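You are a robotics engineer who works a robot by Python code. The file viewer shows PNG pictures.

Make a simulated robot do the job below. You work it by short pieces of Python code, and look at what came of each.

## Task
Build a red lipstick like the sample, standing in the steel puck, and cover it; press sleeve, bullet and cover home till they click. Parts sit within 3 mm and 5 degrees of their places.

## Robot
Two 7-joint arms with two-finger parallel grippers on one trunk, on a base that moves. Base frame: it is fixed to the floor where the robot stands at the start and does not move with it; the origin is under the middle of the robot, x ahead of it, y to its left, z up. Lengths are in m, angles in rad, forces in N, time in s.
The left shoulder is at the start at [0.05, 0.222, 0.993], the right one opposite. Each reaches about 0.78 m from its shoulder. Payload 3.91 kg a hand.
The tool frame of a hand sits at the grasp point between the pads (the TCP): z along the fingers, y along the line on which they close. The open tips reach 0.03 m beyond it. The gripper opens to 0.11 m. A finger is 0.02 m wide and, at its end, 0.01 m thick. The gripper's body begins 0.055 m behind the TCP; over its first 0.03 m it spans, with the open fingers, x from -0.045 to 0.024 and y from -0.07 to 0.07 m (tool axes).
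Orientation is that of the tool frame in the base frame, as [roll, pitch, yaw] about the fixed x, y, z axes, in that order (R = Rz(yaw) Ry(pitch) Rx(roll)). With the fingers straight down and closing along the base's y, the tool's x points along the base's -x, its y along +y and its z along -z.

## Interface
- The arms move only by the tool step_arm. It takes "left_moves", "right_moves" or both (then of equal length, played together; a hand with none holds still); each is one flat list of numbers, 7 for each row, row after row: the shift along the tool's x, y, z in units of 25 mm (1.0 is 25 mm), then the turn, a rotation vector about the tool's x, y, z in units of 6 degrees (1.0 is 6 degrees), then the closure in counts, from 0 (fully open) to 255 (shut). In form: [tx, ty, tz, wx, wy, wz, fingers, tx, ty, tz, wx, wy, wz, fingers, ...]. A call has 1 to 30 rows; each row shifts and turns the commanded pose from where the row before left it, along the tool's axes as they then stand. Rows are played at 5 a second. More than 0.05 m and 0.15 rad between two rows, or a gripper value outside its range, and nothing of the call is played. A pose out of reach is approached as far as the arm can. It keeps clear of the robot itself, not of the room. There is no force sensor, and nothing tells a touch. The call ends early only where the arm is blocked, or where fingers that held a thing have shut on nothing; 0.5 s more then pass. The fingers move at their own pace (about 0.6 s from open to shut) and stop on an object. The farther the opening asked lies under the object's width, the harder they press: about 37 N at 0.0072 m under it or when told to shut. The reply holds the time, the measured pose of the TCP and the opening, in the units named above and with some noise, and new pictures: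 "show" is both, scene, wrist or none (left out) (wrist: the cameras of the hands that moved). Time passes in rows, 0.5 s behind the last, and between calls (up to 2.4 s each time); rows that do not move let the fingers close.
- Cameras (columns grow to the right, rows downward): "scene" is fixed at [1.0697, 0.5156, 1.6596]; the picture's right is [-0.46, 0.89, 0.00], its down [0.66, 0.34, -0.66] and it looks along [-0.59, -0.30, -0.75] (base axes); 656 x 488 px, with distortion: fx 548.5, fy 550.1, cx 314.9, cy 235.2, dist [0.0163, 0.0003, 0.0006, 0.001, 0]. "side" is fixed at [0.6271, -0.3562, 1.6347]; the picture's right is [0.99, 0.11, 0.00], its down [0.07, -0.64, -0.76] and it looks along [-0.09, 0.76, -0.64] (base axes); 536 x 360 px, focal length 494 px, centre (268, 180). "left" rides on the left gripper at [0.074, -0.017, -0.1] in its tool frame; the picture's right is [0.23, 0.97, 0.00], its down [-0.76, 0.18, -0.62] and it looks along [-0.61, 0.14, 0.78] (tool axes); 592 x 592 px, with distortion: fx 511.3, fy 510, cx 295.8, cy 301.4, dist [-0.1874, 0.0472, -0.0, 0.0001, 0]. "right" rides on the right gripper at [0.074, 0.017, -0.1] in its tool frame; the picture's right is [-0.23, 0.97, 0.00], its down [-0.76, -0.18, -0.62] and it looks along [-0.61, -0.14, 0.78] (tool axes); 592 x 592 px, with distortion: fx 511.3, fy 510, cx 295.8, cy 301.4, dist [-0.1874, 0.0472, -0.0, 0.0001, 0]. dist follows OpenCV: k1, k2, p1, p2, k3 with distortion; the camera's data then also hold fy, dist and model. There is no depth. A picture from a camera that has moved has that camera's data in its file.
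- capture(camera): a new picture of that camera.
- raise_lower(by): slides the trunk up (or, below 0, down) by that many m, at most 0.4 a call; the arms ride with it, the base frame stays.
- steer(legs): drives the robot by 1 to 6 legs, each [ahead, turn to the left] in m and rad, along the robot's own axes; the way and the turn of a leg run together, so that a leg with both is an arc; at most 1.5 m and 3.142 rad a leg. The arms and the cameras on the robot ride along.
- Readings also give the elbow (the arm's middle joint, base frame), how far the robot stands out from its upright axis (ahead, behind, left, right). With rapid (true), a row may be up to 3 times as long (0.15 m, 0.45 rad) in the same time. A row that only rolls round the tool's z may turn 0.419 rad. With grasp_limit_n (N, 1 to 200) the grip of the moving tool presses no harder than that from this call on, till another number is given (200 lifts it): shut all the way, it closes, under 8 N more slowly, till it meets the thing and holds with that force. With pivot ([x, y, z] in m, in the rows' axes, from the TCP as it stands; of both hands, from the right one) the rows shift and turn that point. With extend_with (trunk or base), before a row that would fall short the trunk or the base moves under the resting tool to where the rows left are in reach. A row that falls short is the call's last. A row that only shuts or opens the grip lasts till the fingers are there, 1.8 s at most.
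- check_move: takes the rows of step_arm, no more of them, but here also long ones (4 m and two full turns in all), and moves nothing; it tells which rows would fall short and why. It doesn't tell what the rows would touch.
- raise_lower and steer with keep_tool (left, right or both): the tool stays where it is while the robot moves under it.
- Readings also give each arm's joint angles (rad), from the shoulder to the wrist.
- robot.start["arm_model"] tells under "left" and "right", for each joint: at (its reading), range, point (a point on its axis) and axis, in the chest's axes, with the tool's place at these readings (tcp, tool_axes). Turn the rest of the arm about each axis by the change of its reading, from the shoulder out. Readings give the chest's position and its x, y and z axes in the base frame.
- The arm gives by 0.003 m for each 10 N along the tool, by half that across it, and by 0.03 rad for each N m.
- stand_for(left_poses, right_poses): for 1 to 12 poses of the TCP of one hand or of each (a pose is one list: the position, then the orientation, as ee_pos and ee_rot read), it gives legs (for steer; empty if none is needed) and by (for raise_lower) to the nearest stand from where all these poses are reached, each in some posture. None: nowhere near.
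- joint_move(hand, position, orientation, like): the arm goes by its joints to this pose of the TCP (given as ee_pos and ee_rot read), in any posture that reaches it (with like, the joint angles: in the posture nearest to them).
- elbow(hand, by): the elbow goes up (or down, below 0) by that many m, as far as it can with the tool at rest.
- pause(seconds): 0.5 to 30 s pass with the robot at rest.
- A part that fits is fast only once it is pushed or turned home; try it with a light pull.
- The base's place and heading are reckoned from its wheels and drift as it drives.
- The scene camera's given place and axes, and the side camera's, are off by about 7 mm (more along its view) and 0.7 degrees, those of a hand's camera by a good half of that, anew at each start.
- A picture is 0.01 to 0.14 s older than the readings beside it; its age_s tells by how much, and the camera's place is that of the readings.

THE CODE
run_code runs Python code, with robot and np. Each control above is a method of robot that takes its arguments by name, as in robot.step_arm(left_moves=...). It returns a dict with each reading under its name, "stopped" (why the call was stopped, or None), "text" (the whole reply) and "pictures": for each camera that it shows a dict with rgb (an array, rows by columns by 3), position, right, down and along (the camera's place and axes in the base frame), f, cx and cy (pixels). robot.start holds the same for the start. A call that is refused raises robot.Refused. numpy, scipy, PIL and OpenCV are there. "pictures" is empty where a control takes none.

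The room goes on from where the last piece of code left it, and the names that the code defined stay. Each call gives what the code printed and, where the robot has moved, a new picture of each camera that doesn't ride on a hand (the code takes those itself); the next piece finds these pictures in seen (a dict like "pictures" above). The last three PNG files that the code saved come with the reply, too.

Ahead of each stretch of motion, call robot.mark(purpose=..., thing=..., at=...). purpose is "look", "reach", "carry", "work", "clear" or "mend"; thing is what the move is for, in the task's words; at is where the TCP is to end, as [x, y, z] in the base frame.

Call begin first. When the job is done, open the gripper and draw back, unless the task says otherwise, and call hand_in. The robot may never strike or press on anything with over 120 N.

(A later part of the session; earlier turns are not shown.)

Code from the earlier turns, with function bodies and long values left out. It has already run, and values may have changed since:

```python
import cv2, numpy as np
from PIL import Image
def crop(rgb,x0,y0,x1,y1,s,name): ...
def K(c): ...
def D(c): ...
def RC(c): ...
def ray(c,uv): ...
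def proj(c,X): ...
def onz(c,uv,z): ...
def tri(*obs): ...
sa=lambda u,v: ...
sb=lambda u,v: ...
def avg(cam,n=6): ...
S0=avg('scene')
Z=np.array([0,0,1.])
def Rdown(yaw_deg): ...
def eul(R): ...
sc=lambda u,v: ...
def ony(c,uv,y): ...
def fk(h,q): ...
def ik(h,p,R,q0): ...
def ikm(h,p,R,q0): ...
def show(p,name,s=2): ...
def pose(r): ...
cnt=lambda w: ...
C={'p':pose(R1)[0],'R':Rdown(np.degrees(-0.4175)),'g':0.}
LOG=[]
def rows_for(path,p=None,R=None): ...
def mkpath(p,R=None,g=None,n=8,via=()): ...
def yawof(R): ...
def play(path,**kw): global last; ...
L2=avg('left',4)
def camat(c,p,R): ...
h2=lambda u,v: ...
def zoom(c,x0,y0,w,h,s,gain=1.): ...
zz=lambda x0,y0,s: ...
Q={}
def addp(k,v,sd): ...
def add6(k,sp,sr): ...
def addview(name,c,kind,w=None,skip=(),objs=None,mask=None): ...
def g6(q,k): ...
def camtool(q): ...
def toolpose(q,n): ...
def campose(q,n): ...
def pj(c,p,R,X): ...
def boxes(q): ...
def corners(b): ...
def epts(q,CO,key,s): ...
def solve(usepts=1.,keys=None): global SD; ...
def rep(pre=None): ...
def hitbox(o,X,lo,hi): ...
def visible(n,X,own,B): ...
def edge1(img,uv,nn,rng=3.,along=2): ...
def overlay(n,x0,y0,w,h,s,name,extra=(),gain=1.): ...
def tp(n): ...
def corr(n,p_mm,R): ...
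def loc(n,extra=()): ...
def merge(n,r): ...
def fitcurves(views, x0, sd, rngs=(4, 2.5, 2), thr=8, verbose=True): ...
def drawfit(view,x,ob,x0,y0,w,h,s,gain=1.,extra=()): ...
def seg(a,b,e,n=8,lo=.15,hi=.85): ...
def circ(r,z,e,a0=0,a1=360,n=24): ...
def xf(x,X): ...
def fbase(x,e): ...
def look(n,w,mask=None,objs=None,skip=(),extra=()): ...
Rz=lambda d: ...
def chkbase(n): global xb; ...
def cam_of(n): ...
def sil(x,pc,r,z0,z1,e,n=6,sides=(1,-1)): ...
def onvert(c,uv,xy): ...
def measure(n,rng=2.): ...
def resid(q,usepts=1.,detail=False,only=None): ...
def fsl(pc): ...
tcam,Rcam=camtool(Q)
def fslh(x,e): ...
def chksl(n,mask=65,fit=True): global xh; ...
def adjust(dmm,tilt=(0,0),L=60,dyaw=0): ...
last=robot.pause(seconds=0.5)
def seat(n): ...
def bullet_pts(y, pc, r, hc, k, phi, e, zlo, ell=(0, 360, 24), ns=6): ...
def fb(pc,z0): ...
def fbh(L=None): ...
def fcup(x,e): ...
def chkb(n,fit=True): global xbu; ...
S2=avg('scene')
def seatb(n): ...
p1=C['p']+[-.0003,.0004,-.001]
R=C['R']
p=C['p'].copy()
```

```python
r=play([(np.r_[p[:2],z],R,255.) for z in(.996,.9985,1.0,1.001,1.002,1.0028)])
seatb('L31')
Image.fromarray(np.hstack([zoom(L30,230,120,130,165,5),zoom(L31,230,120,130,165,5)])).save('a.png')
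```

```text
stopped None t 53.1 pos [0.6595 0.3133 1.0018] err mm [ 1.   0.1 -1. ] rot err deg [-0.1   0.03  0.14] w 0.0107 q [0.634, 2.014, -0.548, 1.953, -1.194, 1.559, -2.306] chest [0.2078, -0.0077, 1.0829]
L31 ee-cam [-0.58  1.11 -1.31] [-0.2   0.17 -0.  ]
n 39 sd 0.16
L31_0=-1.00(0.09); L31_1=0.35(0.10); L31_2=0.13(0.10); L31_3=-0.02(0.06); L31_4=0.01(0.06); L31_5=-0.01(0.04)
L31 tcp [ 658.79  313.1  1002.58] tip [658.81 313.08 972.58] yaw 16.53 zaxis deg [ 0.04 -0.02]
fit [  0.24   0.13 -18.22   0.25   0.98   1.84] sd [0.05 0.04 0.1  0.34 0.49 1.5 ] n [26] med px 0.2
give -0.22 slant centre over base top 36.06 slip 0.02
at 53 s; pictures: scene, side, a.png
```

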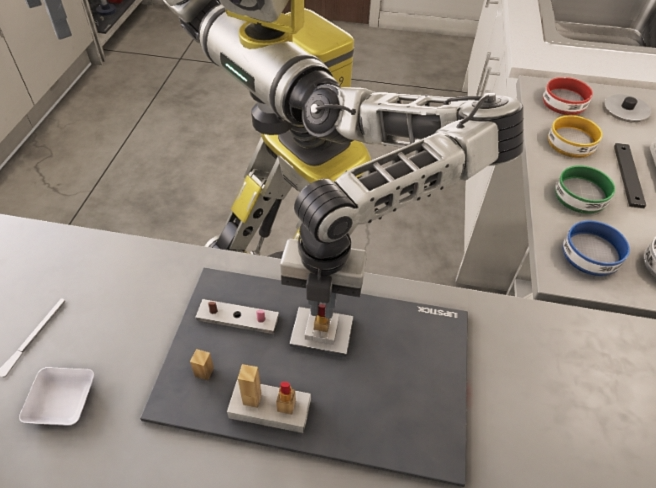

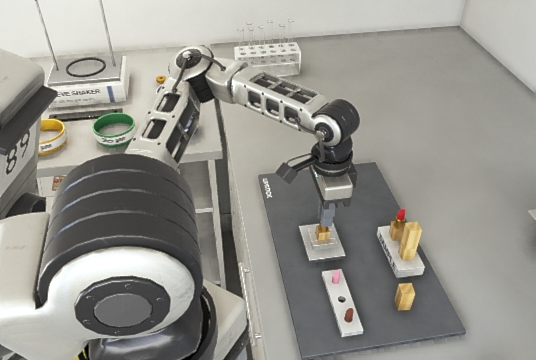

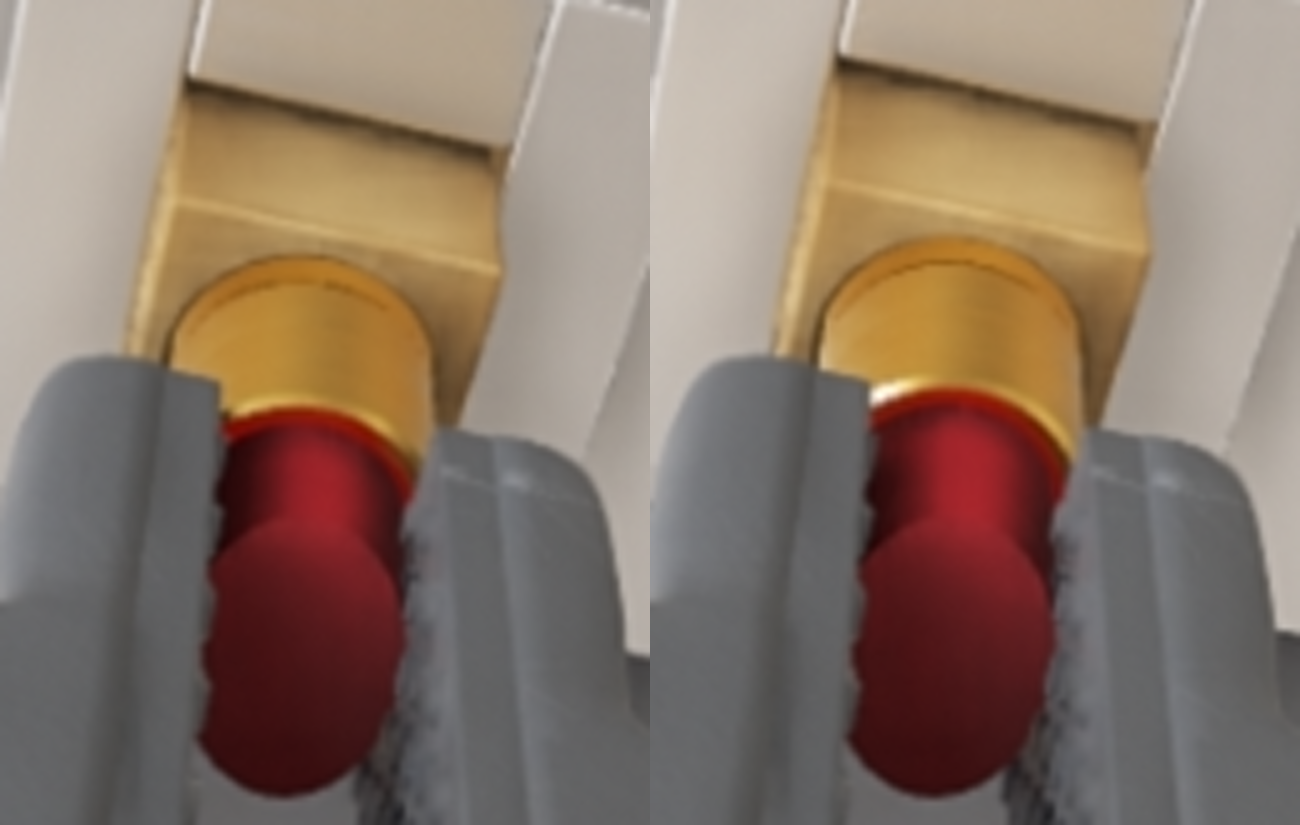

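```python
def edgey(c,x0,x1,y,rng=3):
    return np.mean([edge1(c['rgbf'],np.array([x,y],float),np.array([0,1.]),rng,2)[0][1] for x in np.arange(x0,x1,2.)])
for n in ['L23','L24','L25','L26','L27','L28','L29','L30','L31']: print(n,'bullet tip row',round(edgey(globals()[n],281,293,278.5),3))
for n in ['L12','L13','L14','L16','L17','L18','L19','L20']: print(n,'sleeve rim row',round(edgey(globals()[n],283,295,275,2.5),3))
for n in ['L4','L5','L6','L7','L8','L9']: print(n,'base bore row',round(edgey(globals()[n],283,295,223.5,3),3))
for Cc,rr in LOG[-14:]: print(rr['time'],((np.array(rr['left_ee_pos'])-Cc['p'])*1e3).round(1),rr['chest axes'][2],rr['left_width'])
# rim circle against the finger's tip edge, in the pressed picture
ims=[]
for n in ('L27','L30'):
    c=globals()[n];p_,R_=toolpose(Q,n);im=zoom(c,255,165,80,90,8,1.4)
    g=lambda uv:tuple(int(a) for a in np.round(((np.array(uv)-[255,165]+.5)*8-.5)))
    w=5.65 if n=='L27' else 5.35
    for s in(1,-1):
        for uv in pj(c,tcam,Rcam,seg([9.5,s*w,30],[-9.5,s*w,30],0,10,0,1)): cv2.circle(im,g(uv),1,(0,255,0),-1)
    ims.append(im)
Image.fromarray(np.hstack(ims)).save('a.png')
Image.fromarray(zoom(L21,235,140,115,150,7,1.1)).save('b.png')
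```

```text
L23 bullet tip row 278.568
L24 bullet tip row 278.636
L25 bullet tip row 278.639
L26 bullet tip row 278.631
L27 bullet tip row 278.639
L28 bullet tip row 278.692
L29 bullet tip row 278.681
L30 bullet tip row 278.682
L31 bullet tip row 278.689
L12 sleeve rim row 274.951
L13 sleeve rim row 274.71
L14 sleeve rim row 274.68
L16 sleeve rim row 274.689
L17 sleeve rim row 274.719
L18 sleeve rim row 274.842
L19 sleeve rim row 275.021
L20 sleeve rim row 275.259
L4 base bore row 224.076
L5 base bore row 222.571
L6 base bore row 222.607
L7 base bore row 222.586
L8 base bore row 222.577
L9 base bore row 222.567
33.0 [0.9 0.1 9.9] [-0.0016, -0.001, 1.0] 0.0159
34.2 [-0.2 -1.   0. ] [0.0, 0.0, 1.0] 0.0159
34.9 [-0.5  0.5  1.8] [-0.0001, -0.0001, 1.0] 0.0159
35.4 [-0.8  0.3  1.4] [0.0, 0.0, 1.0] 0.0268
38.3 [-0.1 -1.  -0.7] [0.0, 0.0, 1.0] 0.0268
40.6 [-1.4 -0.7  0.4] [0.0, 0.0, 1.0] 0.0113
44.0 [ 0.2  0.1 -0.5] [0.0, 0.0, 1.0] 0.0113
45.1 [-0.2  0.1 -0.5] [0.0, 0.0, 1.0] 0.0113
45.7 [-1.  -0.8 -0.8] [0.0, 0.0, 1.0] 0.0113
46.8 [ 0.3 -0.4  0.2] [0.0, 0.0, 1.0] 0.0113
48.5 [-0.1 -0.3  2.9] [-0.0006, -0.0003, 1.0] 0.0113
49.5 [-0.3 -0.7 -0.6] [0.0, 0.0, 1.0] 0.0113
51.7 [-0.8 -0.9  7.2] [-0.0009, -0.0007, 1.0] 0.0107
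53.1 [ 1.   0.1 -1. ] [0.0, 0.0, 1.0] 0.0107
at 53 s; pictures: a.png, b.png
```

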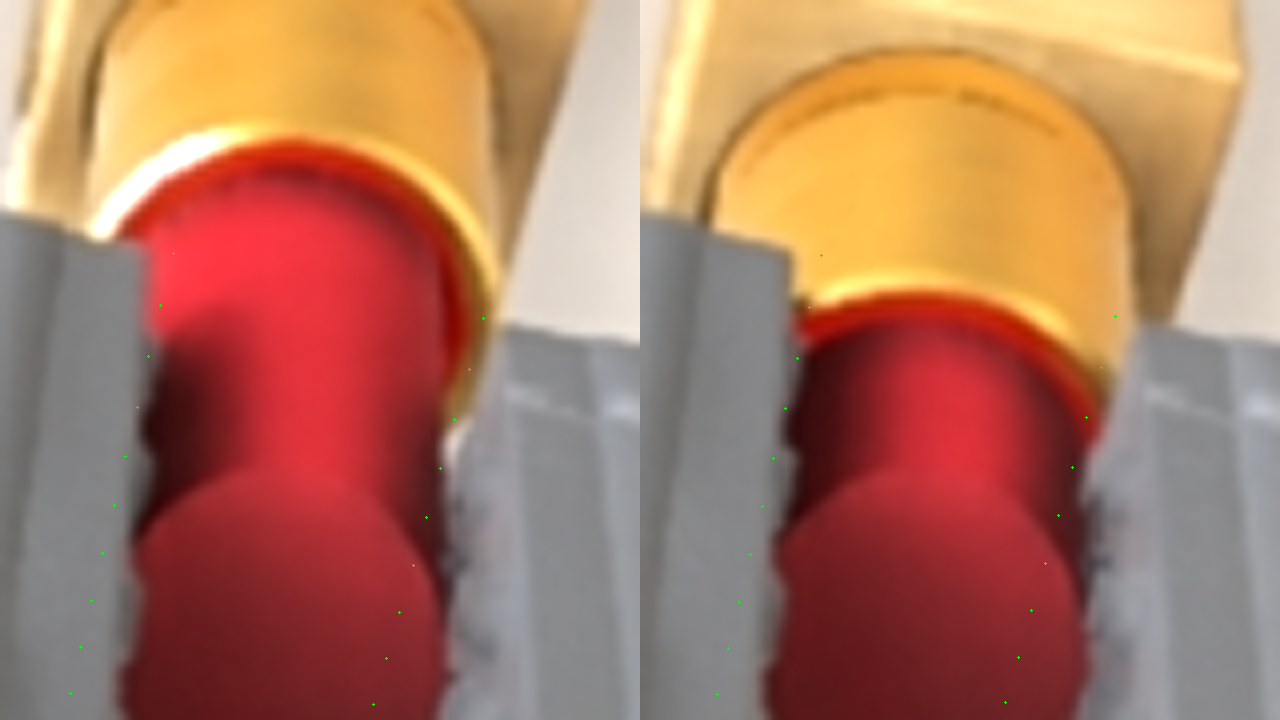

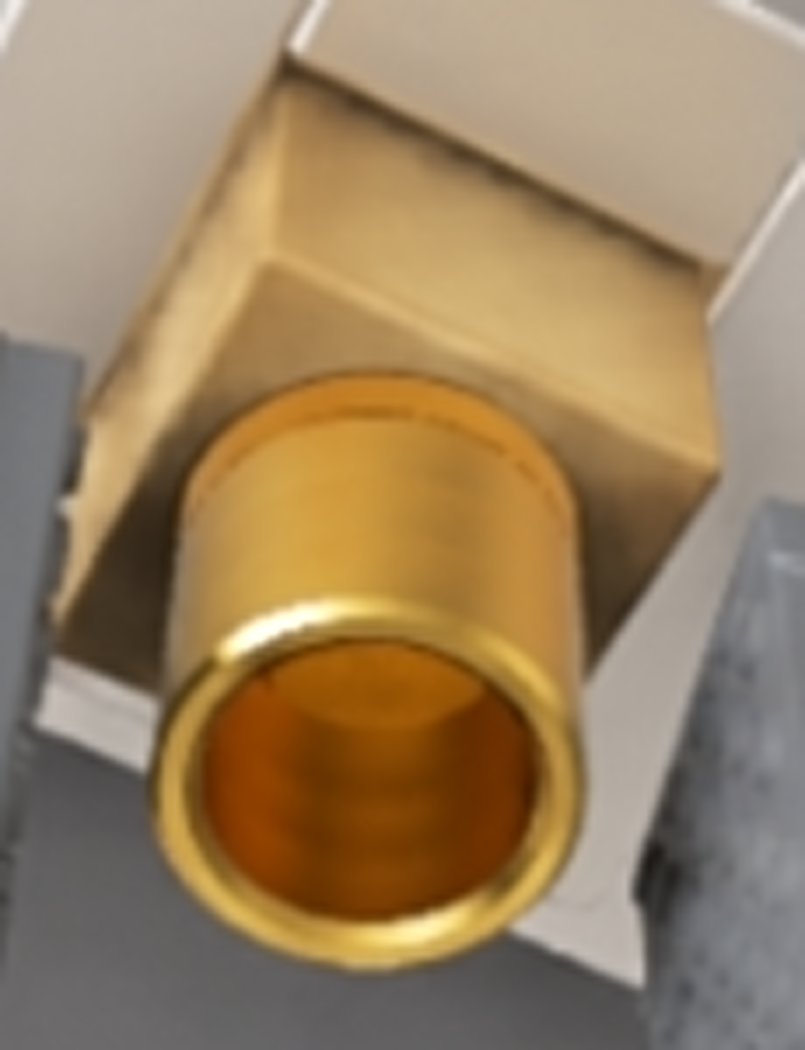

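```python
robot.mark(purpose='mend',thing='red bullet',at=[.658,.3128,1.003])
p=np.array([.6580,.3131,1.0002]);R=C['R']
r=play(mkpath(p,n=2)+[(p,R,cnt(.019))])
p_,R_=look('L32',19,50,skip=('b2',))
print('tip row',edgey(L32,281,293,277.5,4))
def fb2(x,e): return bullet_pts(np.r_[x[0],x[1],x[2],0,0,0],campose(Q,'L32')[0],6.3,0,.72,x[3],e,-12)
x,ob=fitcurves([(L32,*campose(Q,'L32'),fb2)],[658.2,312.9,981.3,17],[.3,1,2,5],rngs=(3,2,1.5),thr=5)
print('slant centre over base',x[2]-(Q['z0']+Q['pk.h']+Q['b.h']))
Image.fromarray(np.hstack([zoom(L30,230,120,130,165,5,1.15),zoom(L32,230,120,130,165,5,1.15)])).save('a.png')
```

```text
stopped None t 53.9 pos [0.658  0.3132 1.0011] err mm [0.  0.1 0.9] rot err deg [-0.1   0.03  0.14] w 0.0189 q [0.637, 2.016, -0.559, 1.96, -1.197, 1.55, -2.304] chest [0.2078, -0.0077, 1.0829]
L32 ee-cam [0.21 0.53 1.35] [-0.18  0.04 -0.1 ]
n 36 sd 0.09
L32_0=0.16(0.09); L32_1=-0.15(0.09); L32_2=-0.55(0.10); L32_3=-0.00(0.06); L32_4=-0.01(0.06); L32_5=-0.02(0.04)
L32 tcp [658.05 312.78 999.87] tip [658.05 312.77 969.87] yaw 16.57 zaxis deg [-0.   -0.02]
Traceback (most recent call last):
  File "code43", line 6, in <module>
    print('tip row',edgey(L32,281,293,277.5,4))
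                    ~~~~~^^^^^^^^^^^^^^^^^^^^^
  File "code42", line 3, in edgey
    return np.mean([edge1(c['rgbf'],np.array([x,y],float),np.array([0,1.]),rng,2)[0][1] for x in np.arange(x0,x1,2.)])
                    ~~~~~~~~~~~~~~~~~~~~~~~~~~~~~~~~~~~~~~~~~~~~~~~~~~~~~~~~~~~~~^^^
TypeError: 'NoneType' object is not subscriptable
at 54 s; pictures: scene, side
```

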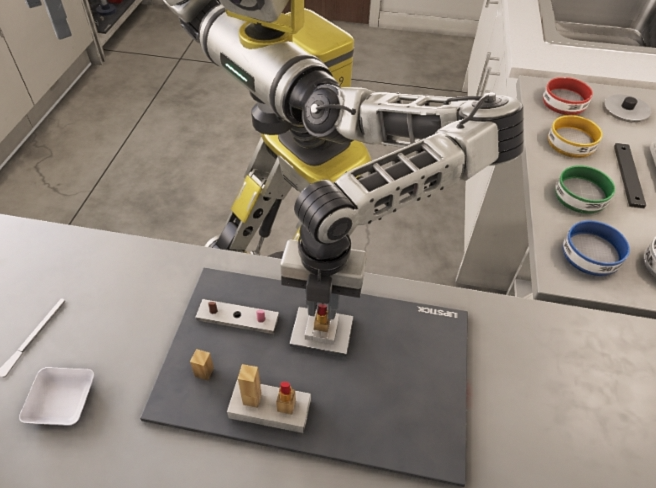

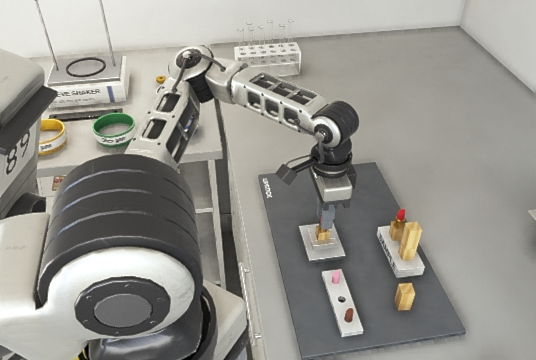

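```python
Image.fromarray(np.hstack([zoom(L30,230,120,130,165,5,1.15),zoom(L32,230,120,130,165,5,1.15)])).save('a.png')
def fb2(x,e): return bullet_pts(np.r_[x[0],x[1],x[2],0,0,0],campose(Q,'L32')[0],6.3,0,.72,x[3],e,-12)
x,ob=fitcurves([(L32,*campose(Q,'L32'),fb2)],[658.2,312.9,979.3,17],[.3,1,2,5],rngs=(4,3,2,1.5),thr=5)
print('slant centre over base',x[2]-(Q['z0']+Q['pk.h']+Q['b.h']))
```

```text
fit [657.93 312.93 983.32  18.76] sd [0.19 0.1  0.32 1.56] n [30] med px 0.16
slant centre over base 35.01818364918745
at 54 s; pictures: a.png
```

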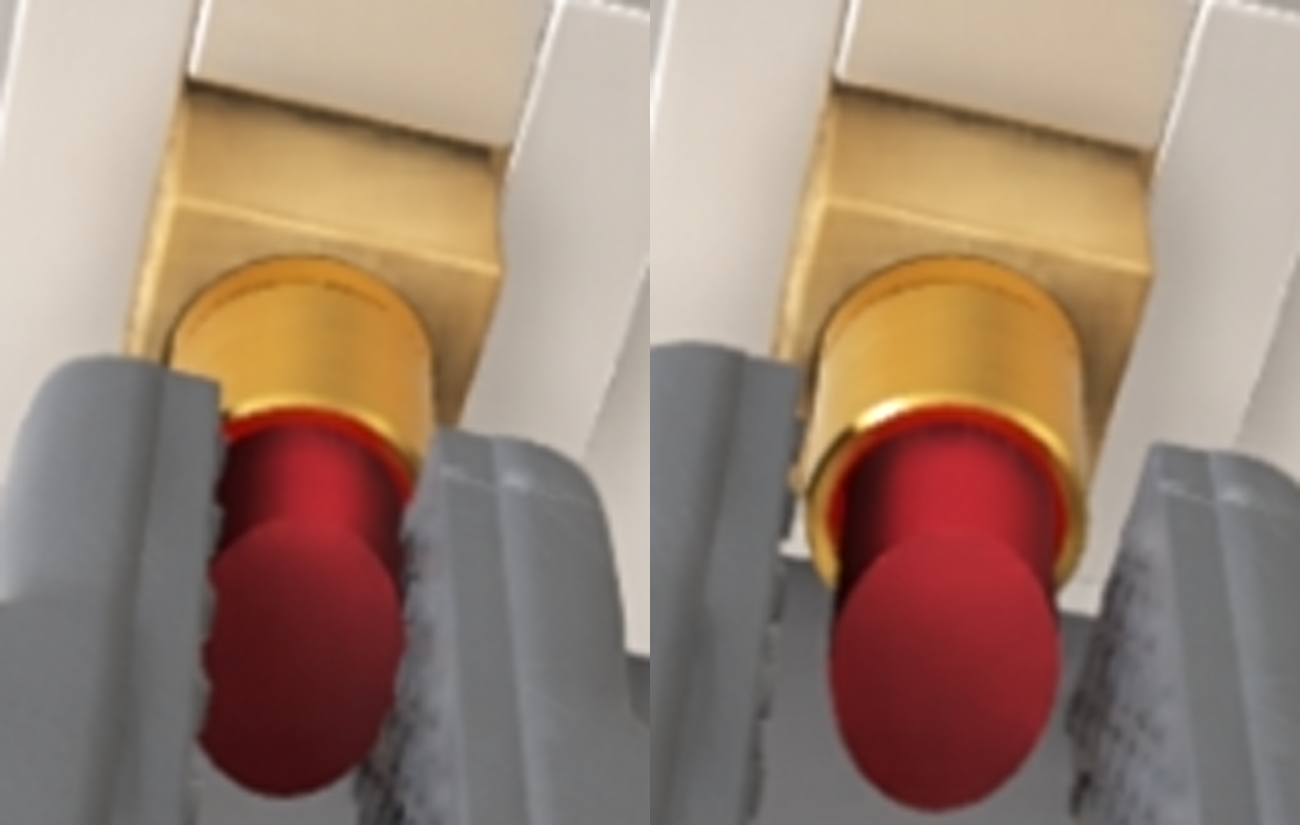

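```python
S3=avg('scene',10);D3=avg('side',10);c=avg('left',4)
print(edgey(L32,283,293,281.5),edgey(c,283,293,281.5))
def fb3(pc,ell=(0,360,24),ns=6): return lambda x,e:bullet_pts(np.r_[x[0],x[1],x[2],0,0,0],pc,x[4],0,x[5],x[3],e,-12,ell,ns)
vs=[(L32,*campose(Q,'L32'),fb3(campose(Q,'L32')[0])),(S3,*campose(Q,'S0'),fb3(campose(Q,'S0')[0],(-50,50,9),1))]
x,ob=fitcurves(vs,[658.2,312.9,982.5,17,6.3,.72],[2,1,2,5,.03,.05],rngs=(2,1.5,1.5),thr=5)
print('slant centre over base',x[2]-(Q['z0']+Q['pk.h']+Q['b.h']))
# the same measure on the held bullet (L24) and on the sample, as references
v2=[(L24,*campose(Q,'L24'),fb3(campose(Q,'L24')[0],(-40,200,20),1)),(S2,*campose(Q,'S0'),fb3(campose(Q,'S0')[0],(-50,50,9),1))]
x2,ob2=fitcurves(v2,[658.8,313.6,1000.0,17,6.3,.72],[2,1,2,5,.03,.05],rngs=(2,1.5,1.5),thr=5)
v3=[(L2,*campose(Q,'L2'),fb3(campose(Q,'L2')[0])),(S0,*campose(Q,'S0'),fb3(campose(Q,'S0')[0],(-50,50,9),1))]
x3,ob3=fitcurves(v3,[799.3,328.8,993.4,17,6.3,.72],[2,1,2,5,.03,.05],rngs=(2,1.5,1.5),thr=5);print('sample',x3[2]-(Q['z0']+Q['sp.h']+Q['b.h']))
Image.fromarray(np.hstack([drawfit(vs[1],x,ob[1],305,290,34,50,13,1.3),drawfit(v2[1],x2,ob2[1],305,290,34,50,13,1.3),zoom(D3,308,200,34,50,13)])).save('a.png')
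```

```text
281.5473007179797 281.544636408909
fit [657.93 312.93 983.31  18.22   6.31   0.72] sd [0.09 0.05 0.18 1.55 0.02 0.02] n [30, 11] med px 0.16
slant centre over base 35.00850022816394
fit [ 658.47  313.42 1000.6    18.27    6.29    0.72] sd [0.09 0.07 0.17 1.74 0.03 0.02] n [18, 11] med px 0.12
fit [799.12 328.63 993.8   16.93   6.29   0.73] sd [0.11 0.09 0.13 2.06 0.03 0.02] n [32, 11] med px 0.13
sample 33.37762278072296
at 54 s; pictures: a.png
```

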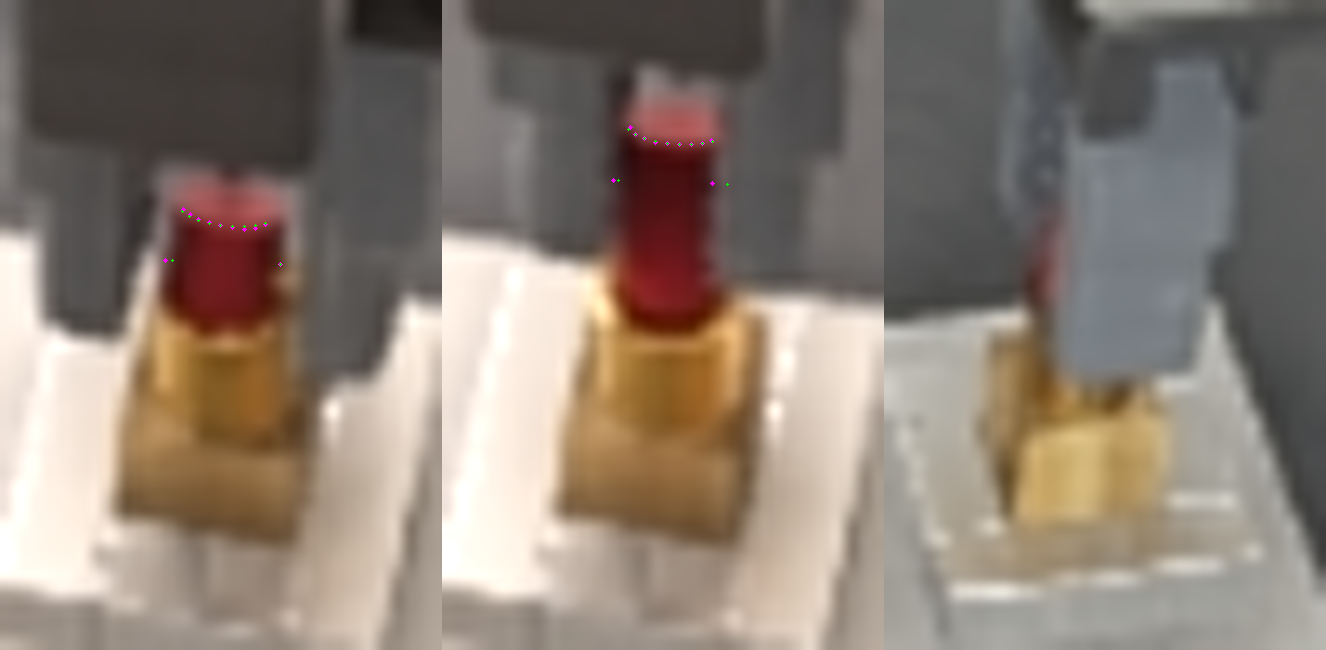

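```python
R=C['R'];p=np.array([.6579,.3132,1.0042])
r=play([(p-Z*.002,R,cnt(.019)),(p,R,cnt(.019)),(p,R,cnt(.019)),(p,R,255.)],grasp_limit_n=20)
def meas_b(n,z):
    p_,R_=look(n,12.5,50,skip=('b2',));c=globals()[n];S=avg('scene',8)
    v2=[(c,*campose(Q,n),fb3(campose(Q,n)[0],(-40,200,20),1)),(S,*campose(Q,'S0'),fb3(campose(Q,'S0')[0],(-50,50,9),1))]
    x,ob=fitcurves(v2,[p_[0],p_[1],p_[2]-z,17,6.3,.72],[2,1,2,5,.03,.05],rngs=(2.5,1.5,1.5),thr=5)
    print('give',round(p_[2]-C['p'][2]*1e3,2),'slant centre over base',round(x[2]-(Q['z0']+Q['pk.h']+Q['b.h']),2),'below tcp',round(p_[2]-x[2],2),'chest',last['chest axes'][2])
meas_b('L33',20.6)
robot.mark(purpose='work',thing='red bullet',at=[.658,.3128,1.002])
r=play([(np.r_[p[:2],z],R,255.) for z in(1.0025,1.0005,.9985,.997,.996,.996)])
meas_b('L34',20.6)
Image.fromarray(np.hstack([zoom(L33,230,120,130,165,5,1.15),zoom(L34,230,120,130,165,5,1.15)])).save('a.png')
```

```text
stopped None t 55.4 pos [0.6588 0.3127 1.0038] err mm [ 0.9 -0.5 -0.4] rot err deg [-0.1   0.03  0.14] w 0.0112 q [0.637, 2.018, -0.55, 1.957, -1.192, 1.56, -2.306] chest [0.2078, -0.0077, 1.0829]
L33 ee-cam [ 1.18 -0.13  0.26] [-0.15  0.13 -0.02]
n 39 sd 0.16
L33_0=-0.41(0.09); L33_1=0.48(0.10); L33_2=0.06(0.10); L33_3=-0.01(0.05); L33_4=0.01(0.06); L33_5=-0.00(0.04)
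L33 tcp [ 657.8   313.24 1003.73] tip [657.81 313.22 973.73] yaw 16.54 zaxis deg [ 0.03 -0.04]
fit [657.8  313.42 983.53  18.42   6.27   0.71] sd [0.09 0.09 0.18 2.44 0.04 0.02] n [17, 11] med px 0.15
give -0.47 slant centre over base 35.23 below tcp 20.2 chest [0.0, 0.0, 1.0]
stopped None t 56.7 pos [0.6574 0.3132 1.0037] err mm [-0.5  0.   7.7] rot err deg [ 0.15 -0.37  0.19] w 0.0111 q [0.641, 2.019, -0.56, 1.962, -1.197, 1.548, -2.304] chest [0.2065, -0.0093, 1.0832]
L34 ee-cam [0.81 0.92 3.32] [-0.06  0.11  0.06]
n 39 sd 0.2
L34_0=0.31(0.09); L34_1=0.04(0.12); L34_2=0.04(0.10); L34_3=-0.05(0.07); L34_4=-0.01(0.06); L34_5=0.01(0.04)
L34 tcp [ 657.3   312.78 1002.08] tip [657.53 312.85 972.08] yaw 16.57 zaxis deg [0.44 0.13]
fit [657.48 313.03 981.85  17.91   6.27   0.71] sd [0.09 0.09 0.18 2.33 0.04 0.02] n [17, 10] med px 0.15
give 6.08 slant centre over base 33.55 below tcp 20.23 chest [-0.001, -0.0007, 1.0]
at 57 s; pictures: scene, side, a.png
```

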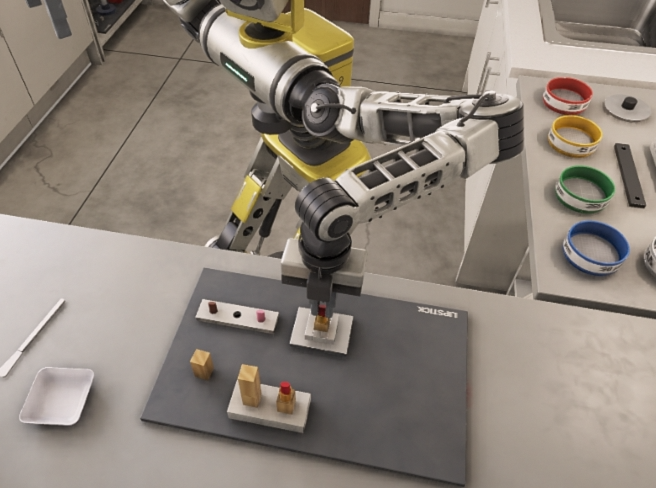

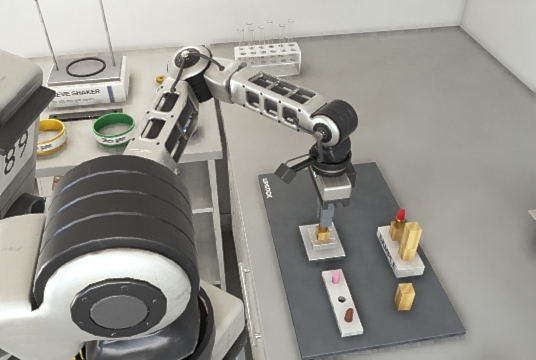

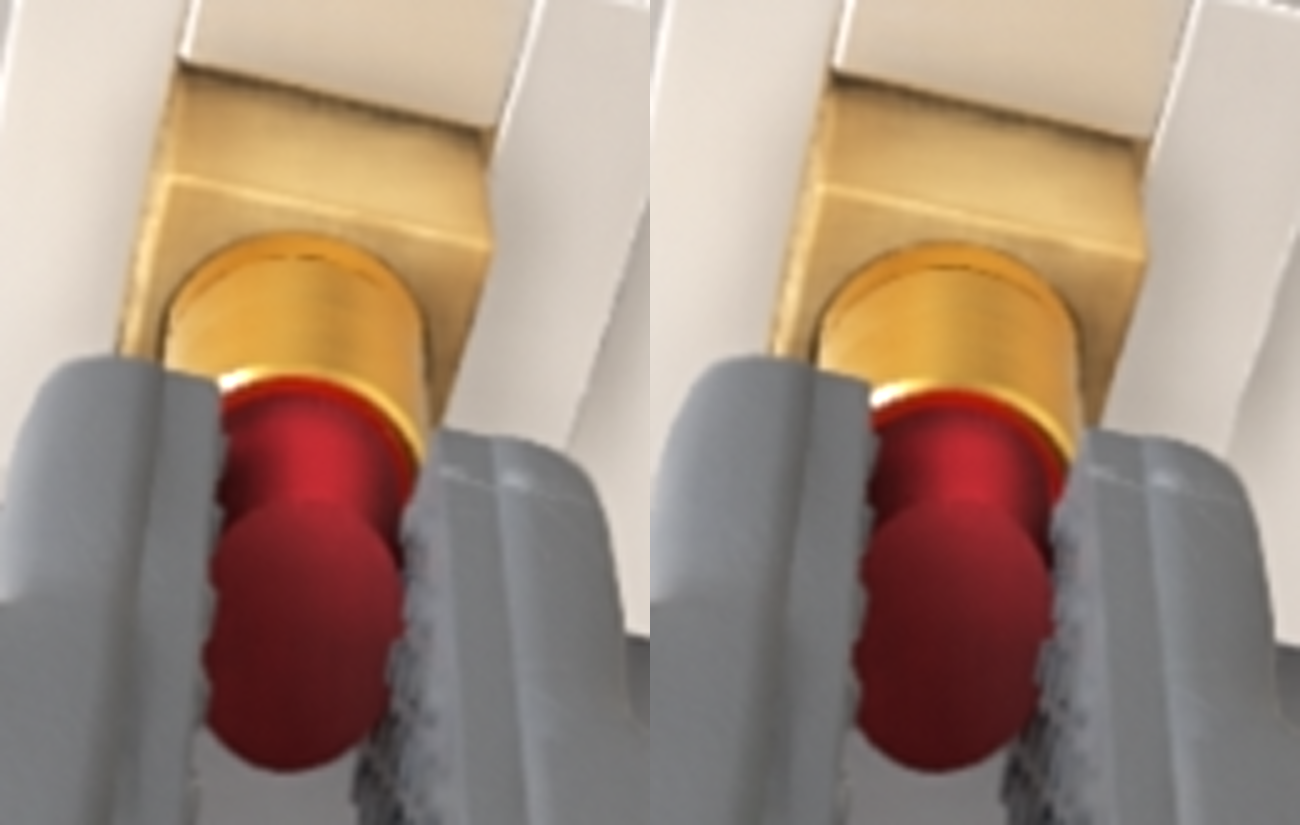

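```python
q=p[:2]+[-.0002,-.0003]
r=play([(np.r_[p[:2],.998],R,255.),(np.r_[p[:2],1.0],R,255.),(np.r_[q,1.0015],R,255.),(np.r_[q,1.0023],R,255.),(np.r_[q,1.0026],R,255.)])
meas_b('L35',20.2)
def relshift(a,b,box):
    x0,y0,x1,y1=box;f=lambda c:cv2.GaussianBlur(c['rgbf'].mean(2),(0,0),.8)-cv2.GaussianBlur(c['rgbf'].mean(2),(0,0),3)
    A=f(a);B=f(b);m=cv2.matchTemplate(B[y0-8:y1+8,x0-8:x1+8],A[y0:y1,x0:x1],cv2.TM_CCOEFF_NORMED);j,i=np.unravel_index(m.argmax(),m.shape)
    d=lambda u,v,w:.5*(u-w)/(u-2*v+w);return round(float(i-8+d(*m[j,i-1:i+2])),2),round(float(j-8+d(*m[j-1:j+2,i])),2)
for n in('L33','L35'): print(n,'sleeve',relshift(L34,globals()[n],(266,164,314,186)),'puck',relshift(L34,globals()[n],(230,85,370,128)))
Image.fromarray(np.hstack([zoom(L34,230,120,130,165,5,1.15),zoom(L35,230,120,130,165,5,1.15)])).save('a.png')
```

```text
stopped None t 57.8 pos [0.6576 0.3134 1.0042] err mm [-0.1  0.5  1.6] rot err deg [-0.01  0.12  0.08] w 0.0111 q [0.639, 2.018, -0.553, 1.96, -1.194, 1.557, -2.304] chest [0.2085, -0.0082, 1.0834]
L35 ee-cam [0.69 1.14 2.69] [-0.08  0.1  -0.07]
n 38 sd 0.08
L35_0=0.50(0.10); L35_1=0.12(0.10); L35_2=-0.33(0.10); L35_3=-0.01(0.06); L35_4=-0.03(0.07); L35_5=0.04(0.05)
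L35 tcp [ 657.75  312.95 1002.53] tip [657.73 312.96 972.53] yaw 16.55 zaxis deg [-0.04  0.02]
fit [657.71 313.14 982.36  17.58   6.26   0.72] sd [0.1  0.09 0.19 2.38 0.05 0.02] n [18, 10] med px 0.15
give -0.07 slant centre over base 34.06 below tcp 20.17 chest [0.0, 0.0, 1.0]
L33 sleeve (-0.75, -2.05) puck (-0.38, -1.8)
L35 sleeve (0.03, -0.02) puck (-0.23, -0.09)
at 58 s; pictures: scene, side, a.png
```

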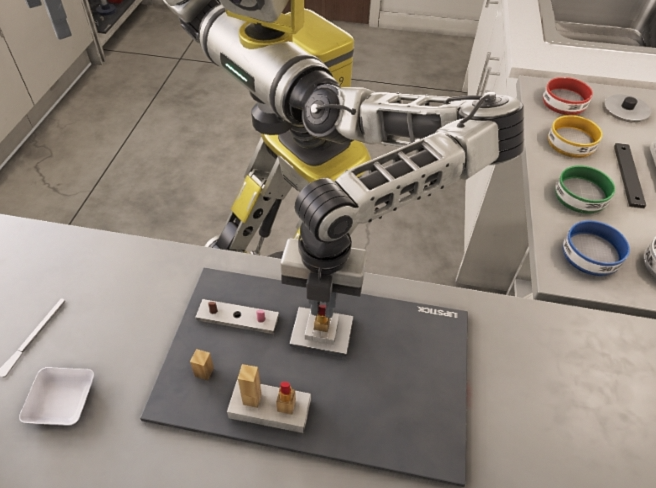

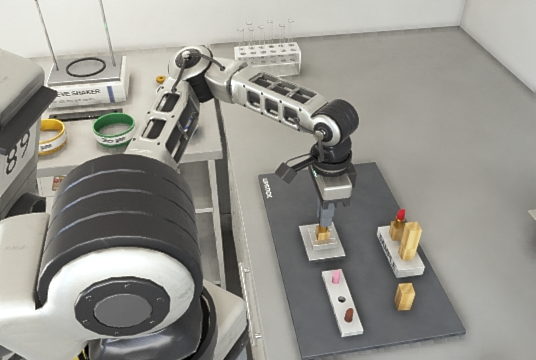

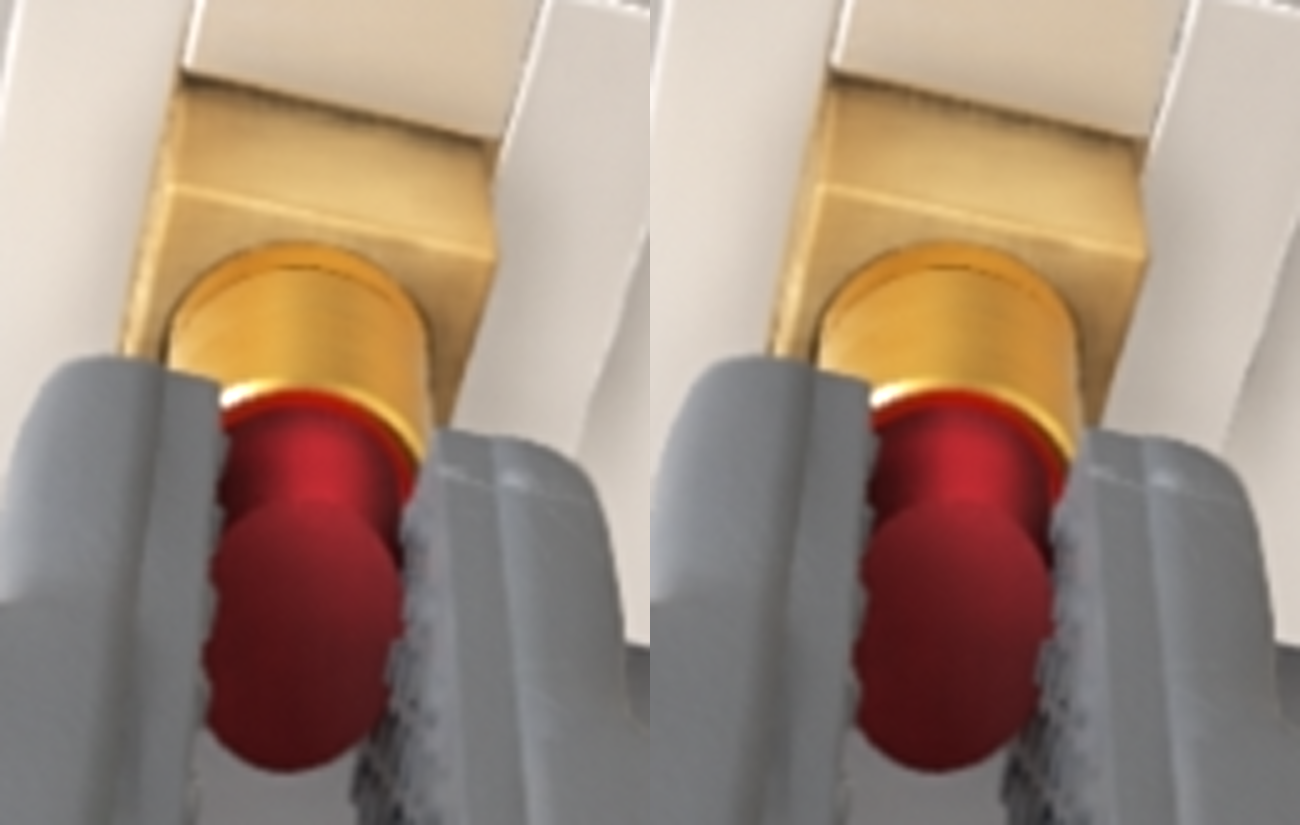

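```python
r=play([(np.r_[q,z],R,255.) for z in(1.003,1.0034,1.0038,1.0042)])
meas_b('L36',20.2)
for n in('L36',): print(n,'sleeve',relshift(L35,globals()[n],(266,164,314,186)),'base',relshift(L35,globals()[n],(266,152,326,166)),'puck',relshift(L35,globals()[n],(230,85,370,128)))
for a,b in(('L28','L29'),('L30','L31'),('L28','L30'),('L30','L32')): print(a,b,'sleeve',relshift(globals()[a],globals()[b],(266,166,314,188)),'puck',relshift(globals()[a],globals()[b],(230,85,370,128)))
Image.fromarray(np.hstack([zoom(L35,230,120,130,165,5,1.15),zoom(L36,230,120,130,165,5,1.15)])).save('a.png')
```

```text
stopped None t 58.7 pos [0.6586 0.3137 1.0032] err mm [ 0.9  0.8 -1. ] rot err deg [-0.01  0.12  0.08] w 0.0111 q [0.639, 2.018, -0.55, 1.958, -1.192, 1.56, -2.304] chest [0.2085, -0.0082, 1.0835]
L36 ee-cam [1.46 1.72 0.23] [-0.02  0.18 -0.1 ]
n 39 sd 0.14
L36_0=-0.14(0.09); L36_1=0.09(0.10); L36_2=0.38(0.10); L36_3=-0.03(0.06); L36_4=0.00(0.06); L36_5=0.02(0.04)
L36 tcp [ 657.73  312.93 1003.47] tip [657.71 312.91 973.47] yaw 16.54 zaxis deg [-0.03 -0.03]
fit [657.71 313.1  983.34  17.47   6.26   0.71] sd [0.09 0.1  0.18 2.44 0.05 0.02] n [17, 10] med px 0.17
give -0.73 slant centre over base 35.04 below tcp 20.13 chest [0.0, 0.0, 1.0]
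L36 sleeve (0.04, 0.01) base (0.07, 0.0) puck (0.28, -0.7)
L28 L29 sleeve (0.45, -3.74) puck (0.7, -2.74)
L30 L31 sleeve (0.17, -3.61) puck (0.17, -4.19)
L28 L30 sleeve (-0.4, -0.16) puck (-0.29, -0.11)
L30 L32 sleeve (-0.04, -0.11) puck (-0.57, 0.47)
at 59 s; pictures: scene, side, a.png
```

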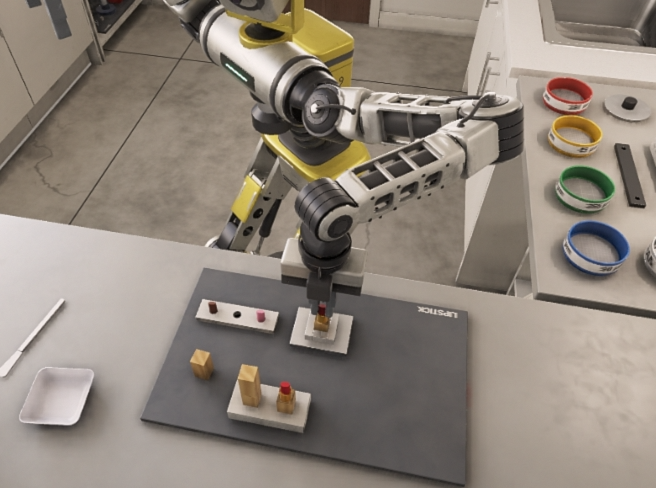

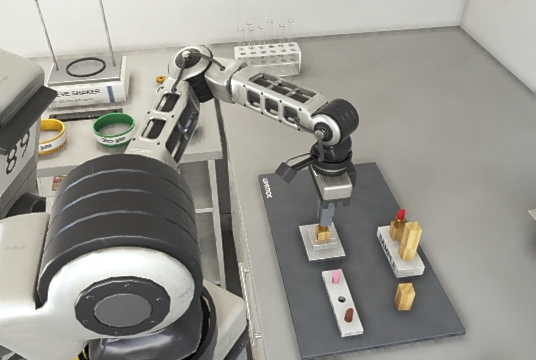

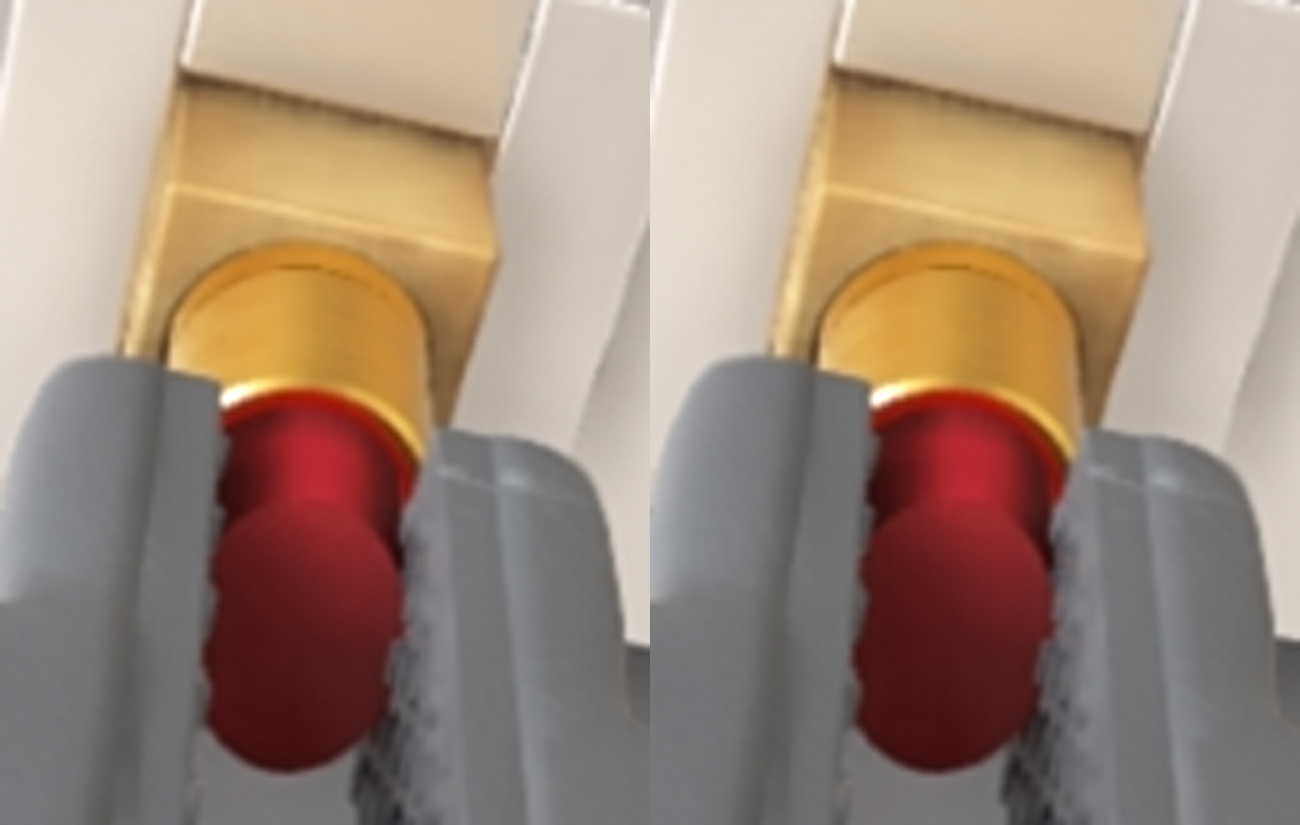

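```python
r=play([(np.r_[q,z],R,255.) for z in(1.0028,1.0016)])
robot.mark(purpose='clear',thing='red bullet',at=[.658,.313,1.03])
r=play([(C['p'],R,cnt(.026))])
p_,R_=look('L37',26,50,skip=('b2',));S4=avg('scene',8)
vs=[(L37,*campose(Q,'L37'),fb3(campose(Q,'L37')[0])),(S4,*campose(Q,'S0'),fb3(campose(Q,'S0')[0],(-50,50,9),1))]
xf_,ob=fitcurves(vs,[657.7,313.1,982,17,6.3,.72],[2,1,2,5,.03,.05],rngs=(2.5,1.5,1.5),thr=5)
hb=xf_[2]-(Q['z0']+Q['pk.h']+Q['b.h']);print('slant centre over base',hb)
Image.fromarray(zoom(L37,215,110,160,180,5,1.1)).save('b.png')
if hb<34.3:
    robot.mark(purpose='reach',thing='cover',at=[.803,.1866,.962])
    p=np.array([Q['c.x'],Q['c.y']+.8,996])/1e3;Rc_=Rdown(Q['c.t'])
    r=play(mkpath(p,Rc_,cnt(.038),n=13,via=[C['p']+[0,0,.045],C['p']+[0,0,.06],p+[0,0,.04]])+[(p,Rc_,cnt(.038))])
    look('L38',38);overlay('L38',0,0,592,440,2,'a.png')
```

```text
stopped None t 59.4 pos [0.6586 0.3129 1.0027] err mm [0.9 0.  1.1] rot err deg [0.09 0.03 0.08] w 0.0111 q [0.635, 2.016, -0.55, 1.958, -1.196, 1.559, -2.302] chest [0.2084, -0.0082, 1.0835]
stopped None t 59.9 pos [0.6578 0.3129 1.0026] err mm [0.1 0.  1. ] rot err deg [0.06 0.14 0.08] w 0.0258 q [0.635, 2.016, -0.553, 1.96, -1.197, 1.555, -2.3] chest [0.2085, -0.0082, 1.0835]
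L37 ee-cam [0.03 0.56 1.71] [-0.15  0.2  -0.03]
n 35 sd 0.08
L37_0=0.09(0.09); L37_1=-0.21(0.11); L37_2=-0.41(0.11); L37_3=-0.03(0.07); L37_4=-0.02(0.06); L37_5=0.04(0.05)
L37 tcp [ 657.87  312.41 1001.34] tip [657.87 312.46 971.34] yaw 16.53 zaxis deg [-0.02  0.1 ]
fit [657.75 312.56 982.33  17.73   6.31   0.7 ] sd [0.09 0.05 0.16 1.5  0.02 0.02] n [31, 11] med px 0.13
slant centre over base 34.03003371329464
stopped None t 62.9 pos [0.8021 0.1881 0.9962] err mm [-0.9  0.7  0.2] rot err deg [0.01 0.12 0.22] w 0.0378 q [-0.625, 2.265, 0.422, 1.419, -0.967, 1.374, -2.391] chest [0.2076, -0.0077, 1.0822]
L38 ee-cam [-0.22 -1.25  0.99] [ 0.14  0.03 -0.11]
n 99 sd 0.23
L38_0=0.21(0.06); L38_1=-0.70(0.05); L38_2=-0.45(0.08); L38_3=-0.09(0.03); L38_4=-0.01(0.04); L38_5=-0.05(0.03)
L38 tcp [802.42 188.02 995.26] tip [802.37 187.95 965.26] yaw 10.75 zaxis deg [-0.1  -0.14]
at 63 s; pictures: scene, side, b.png, a.png
```

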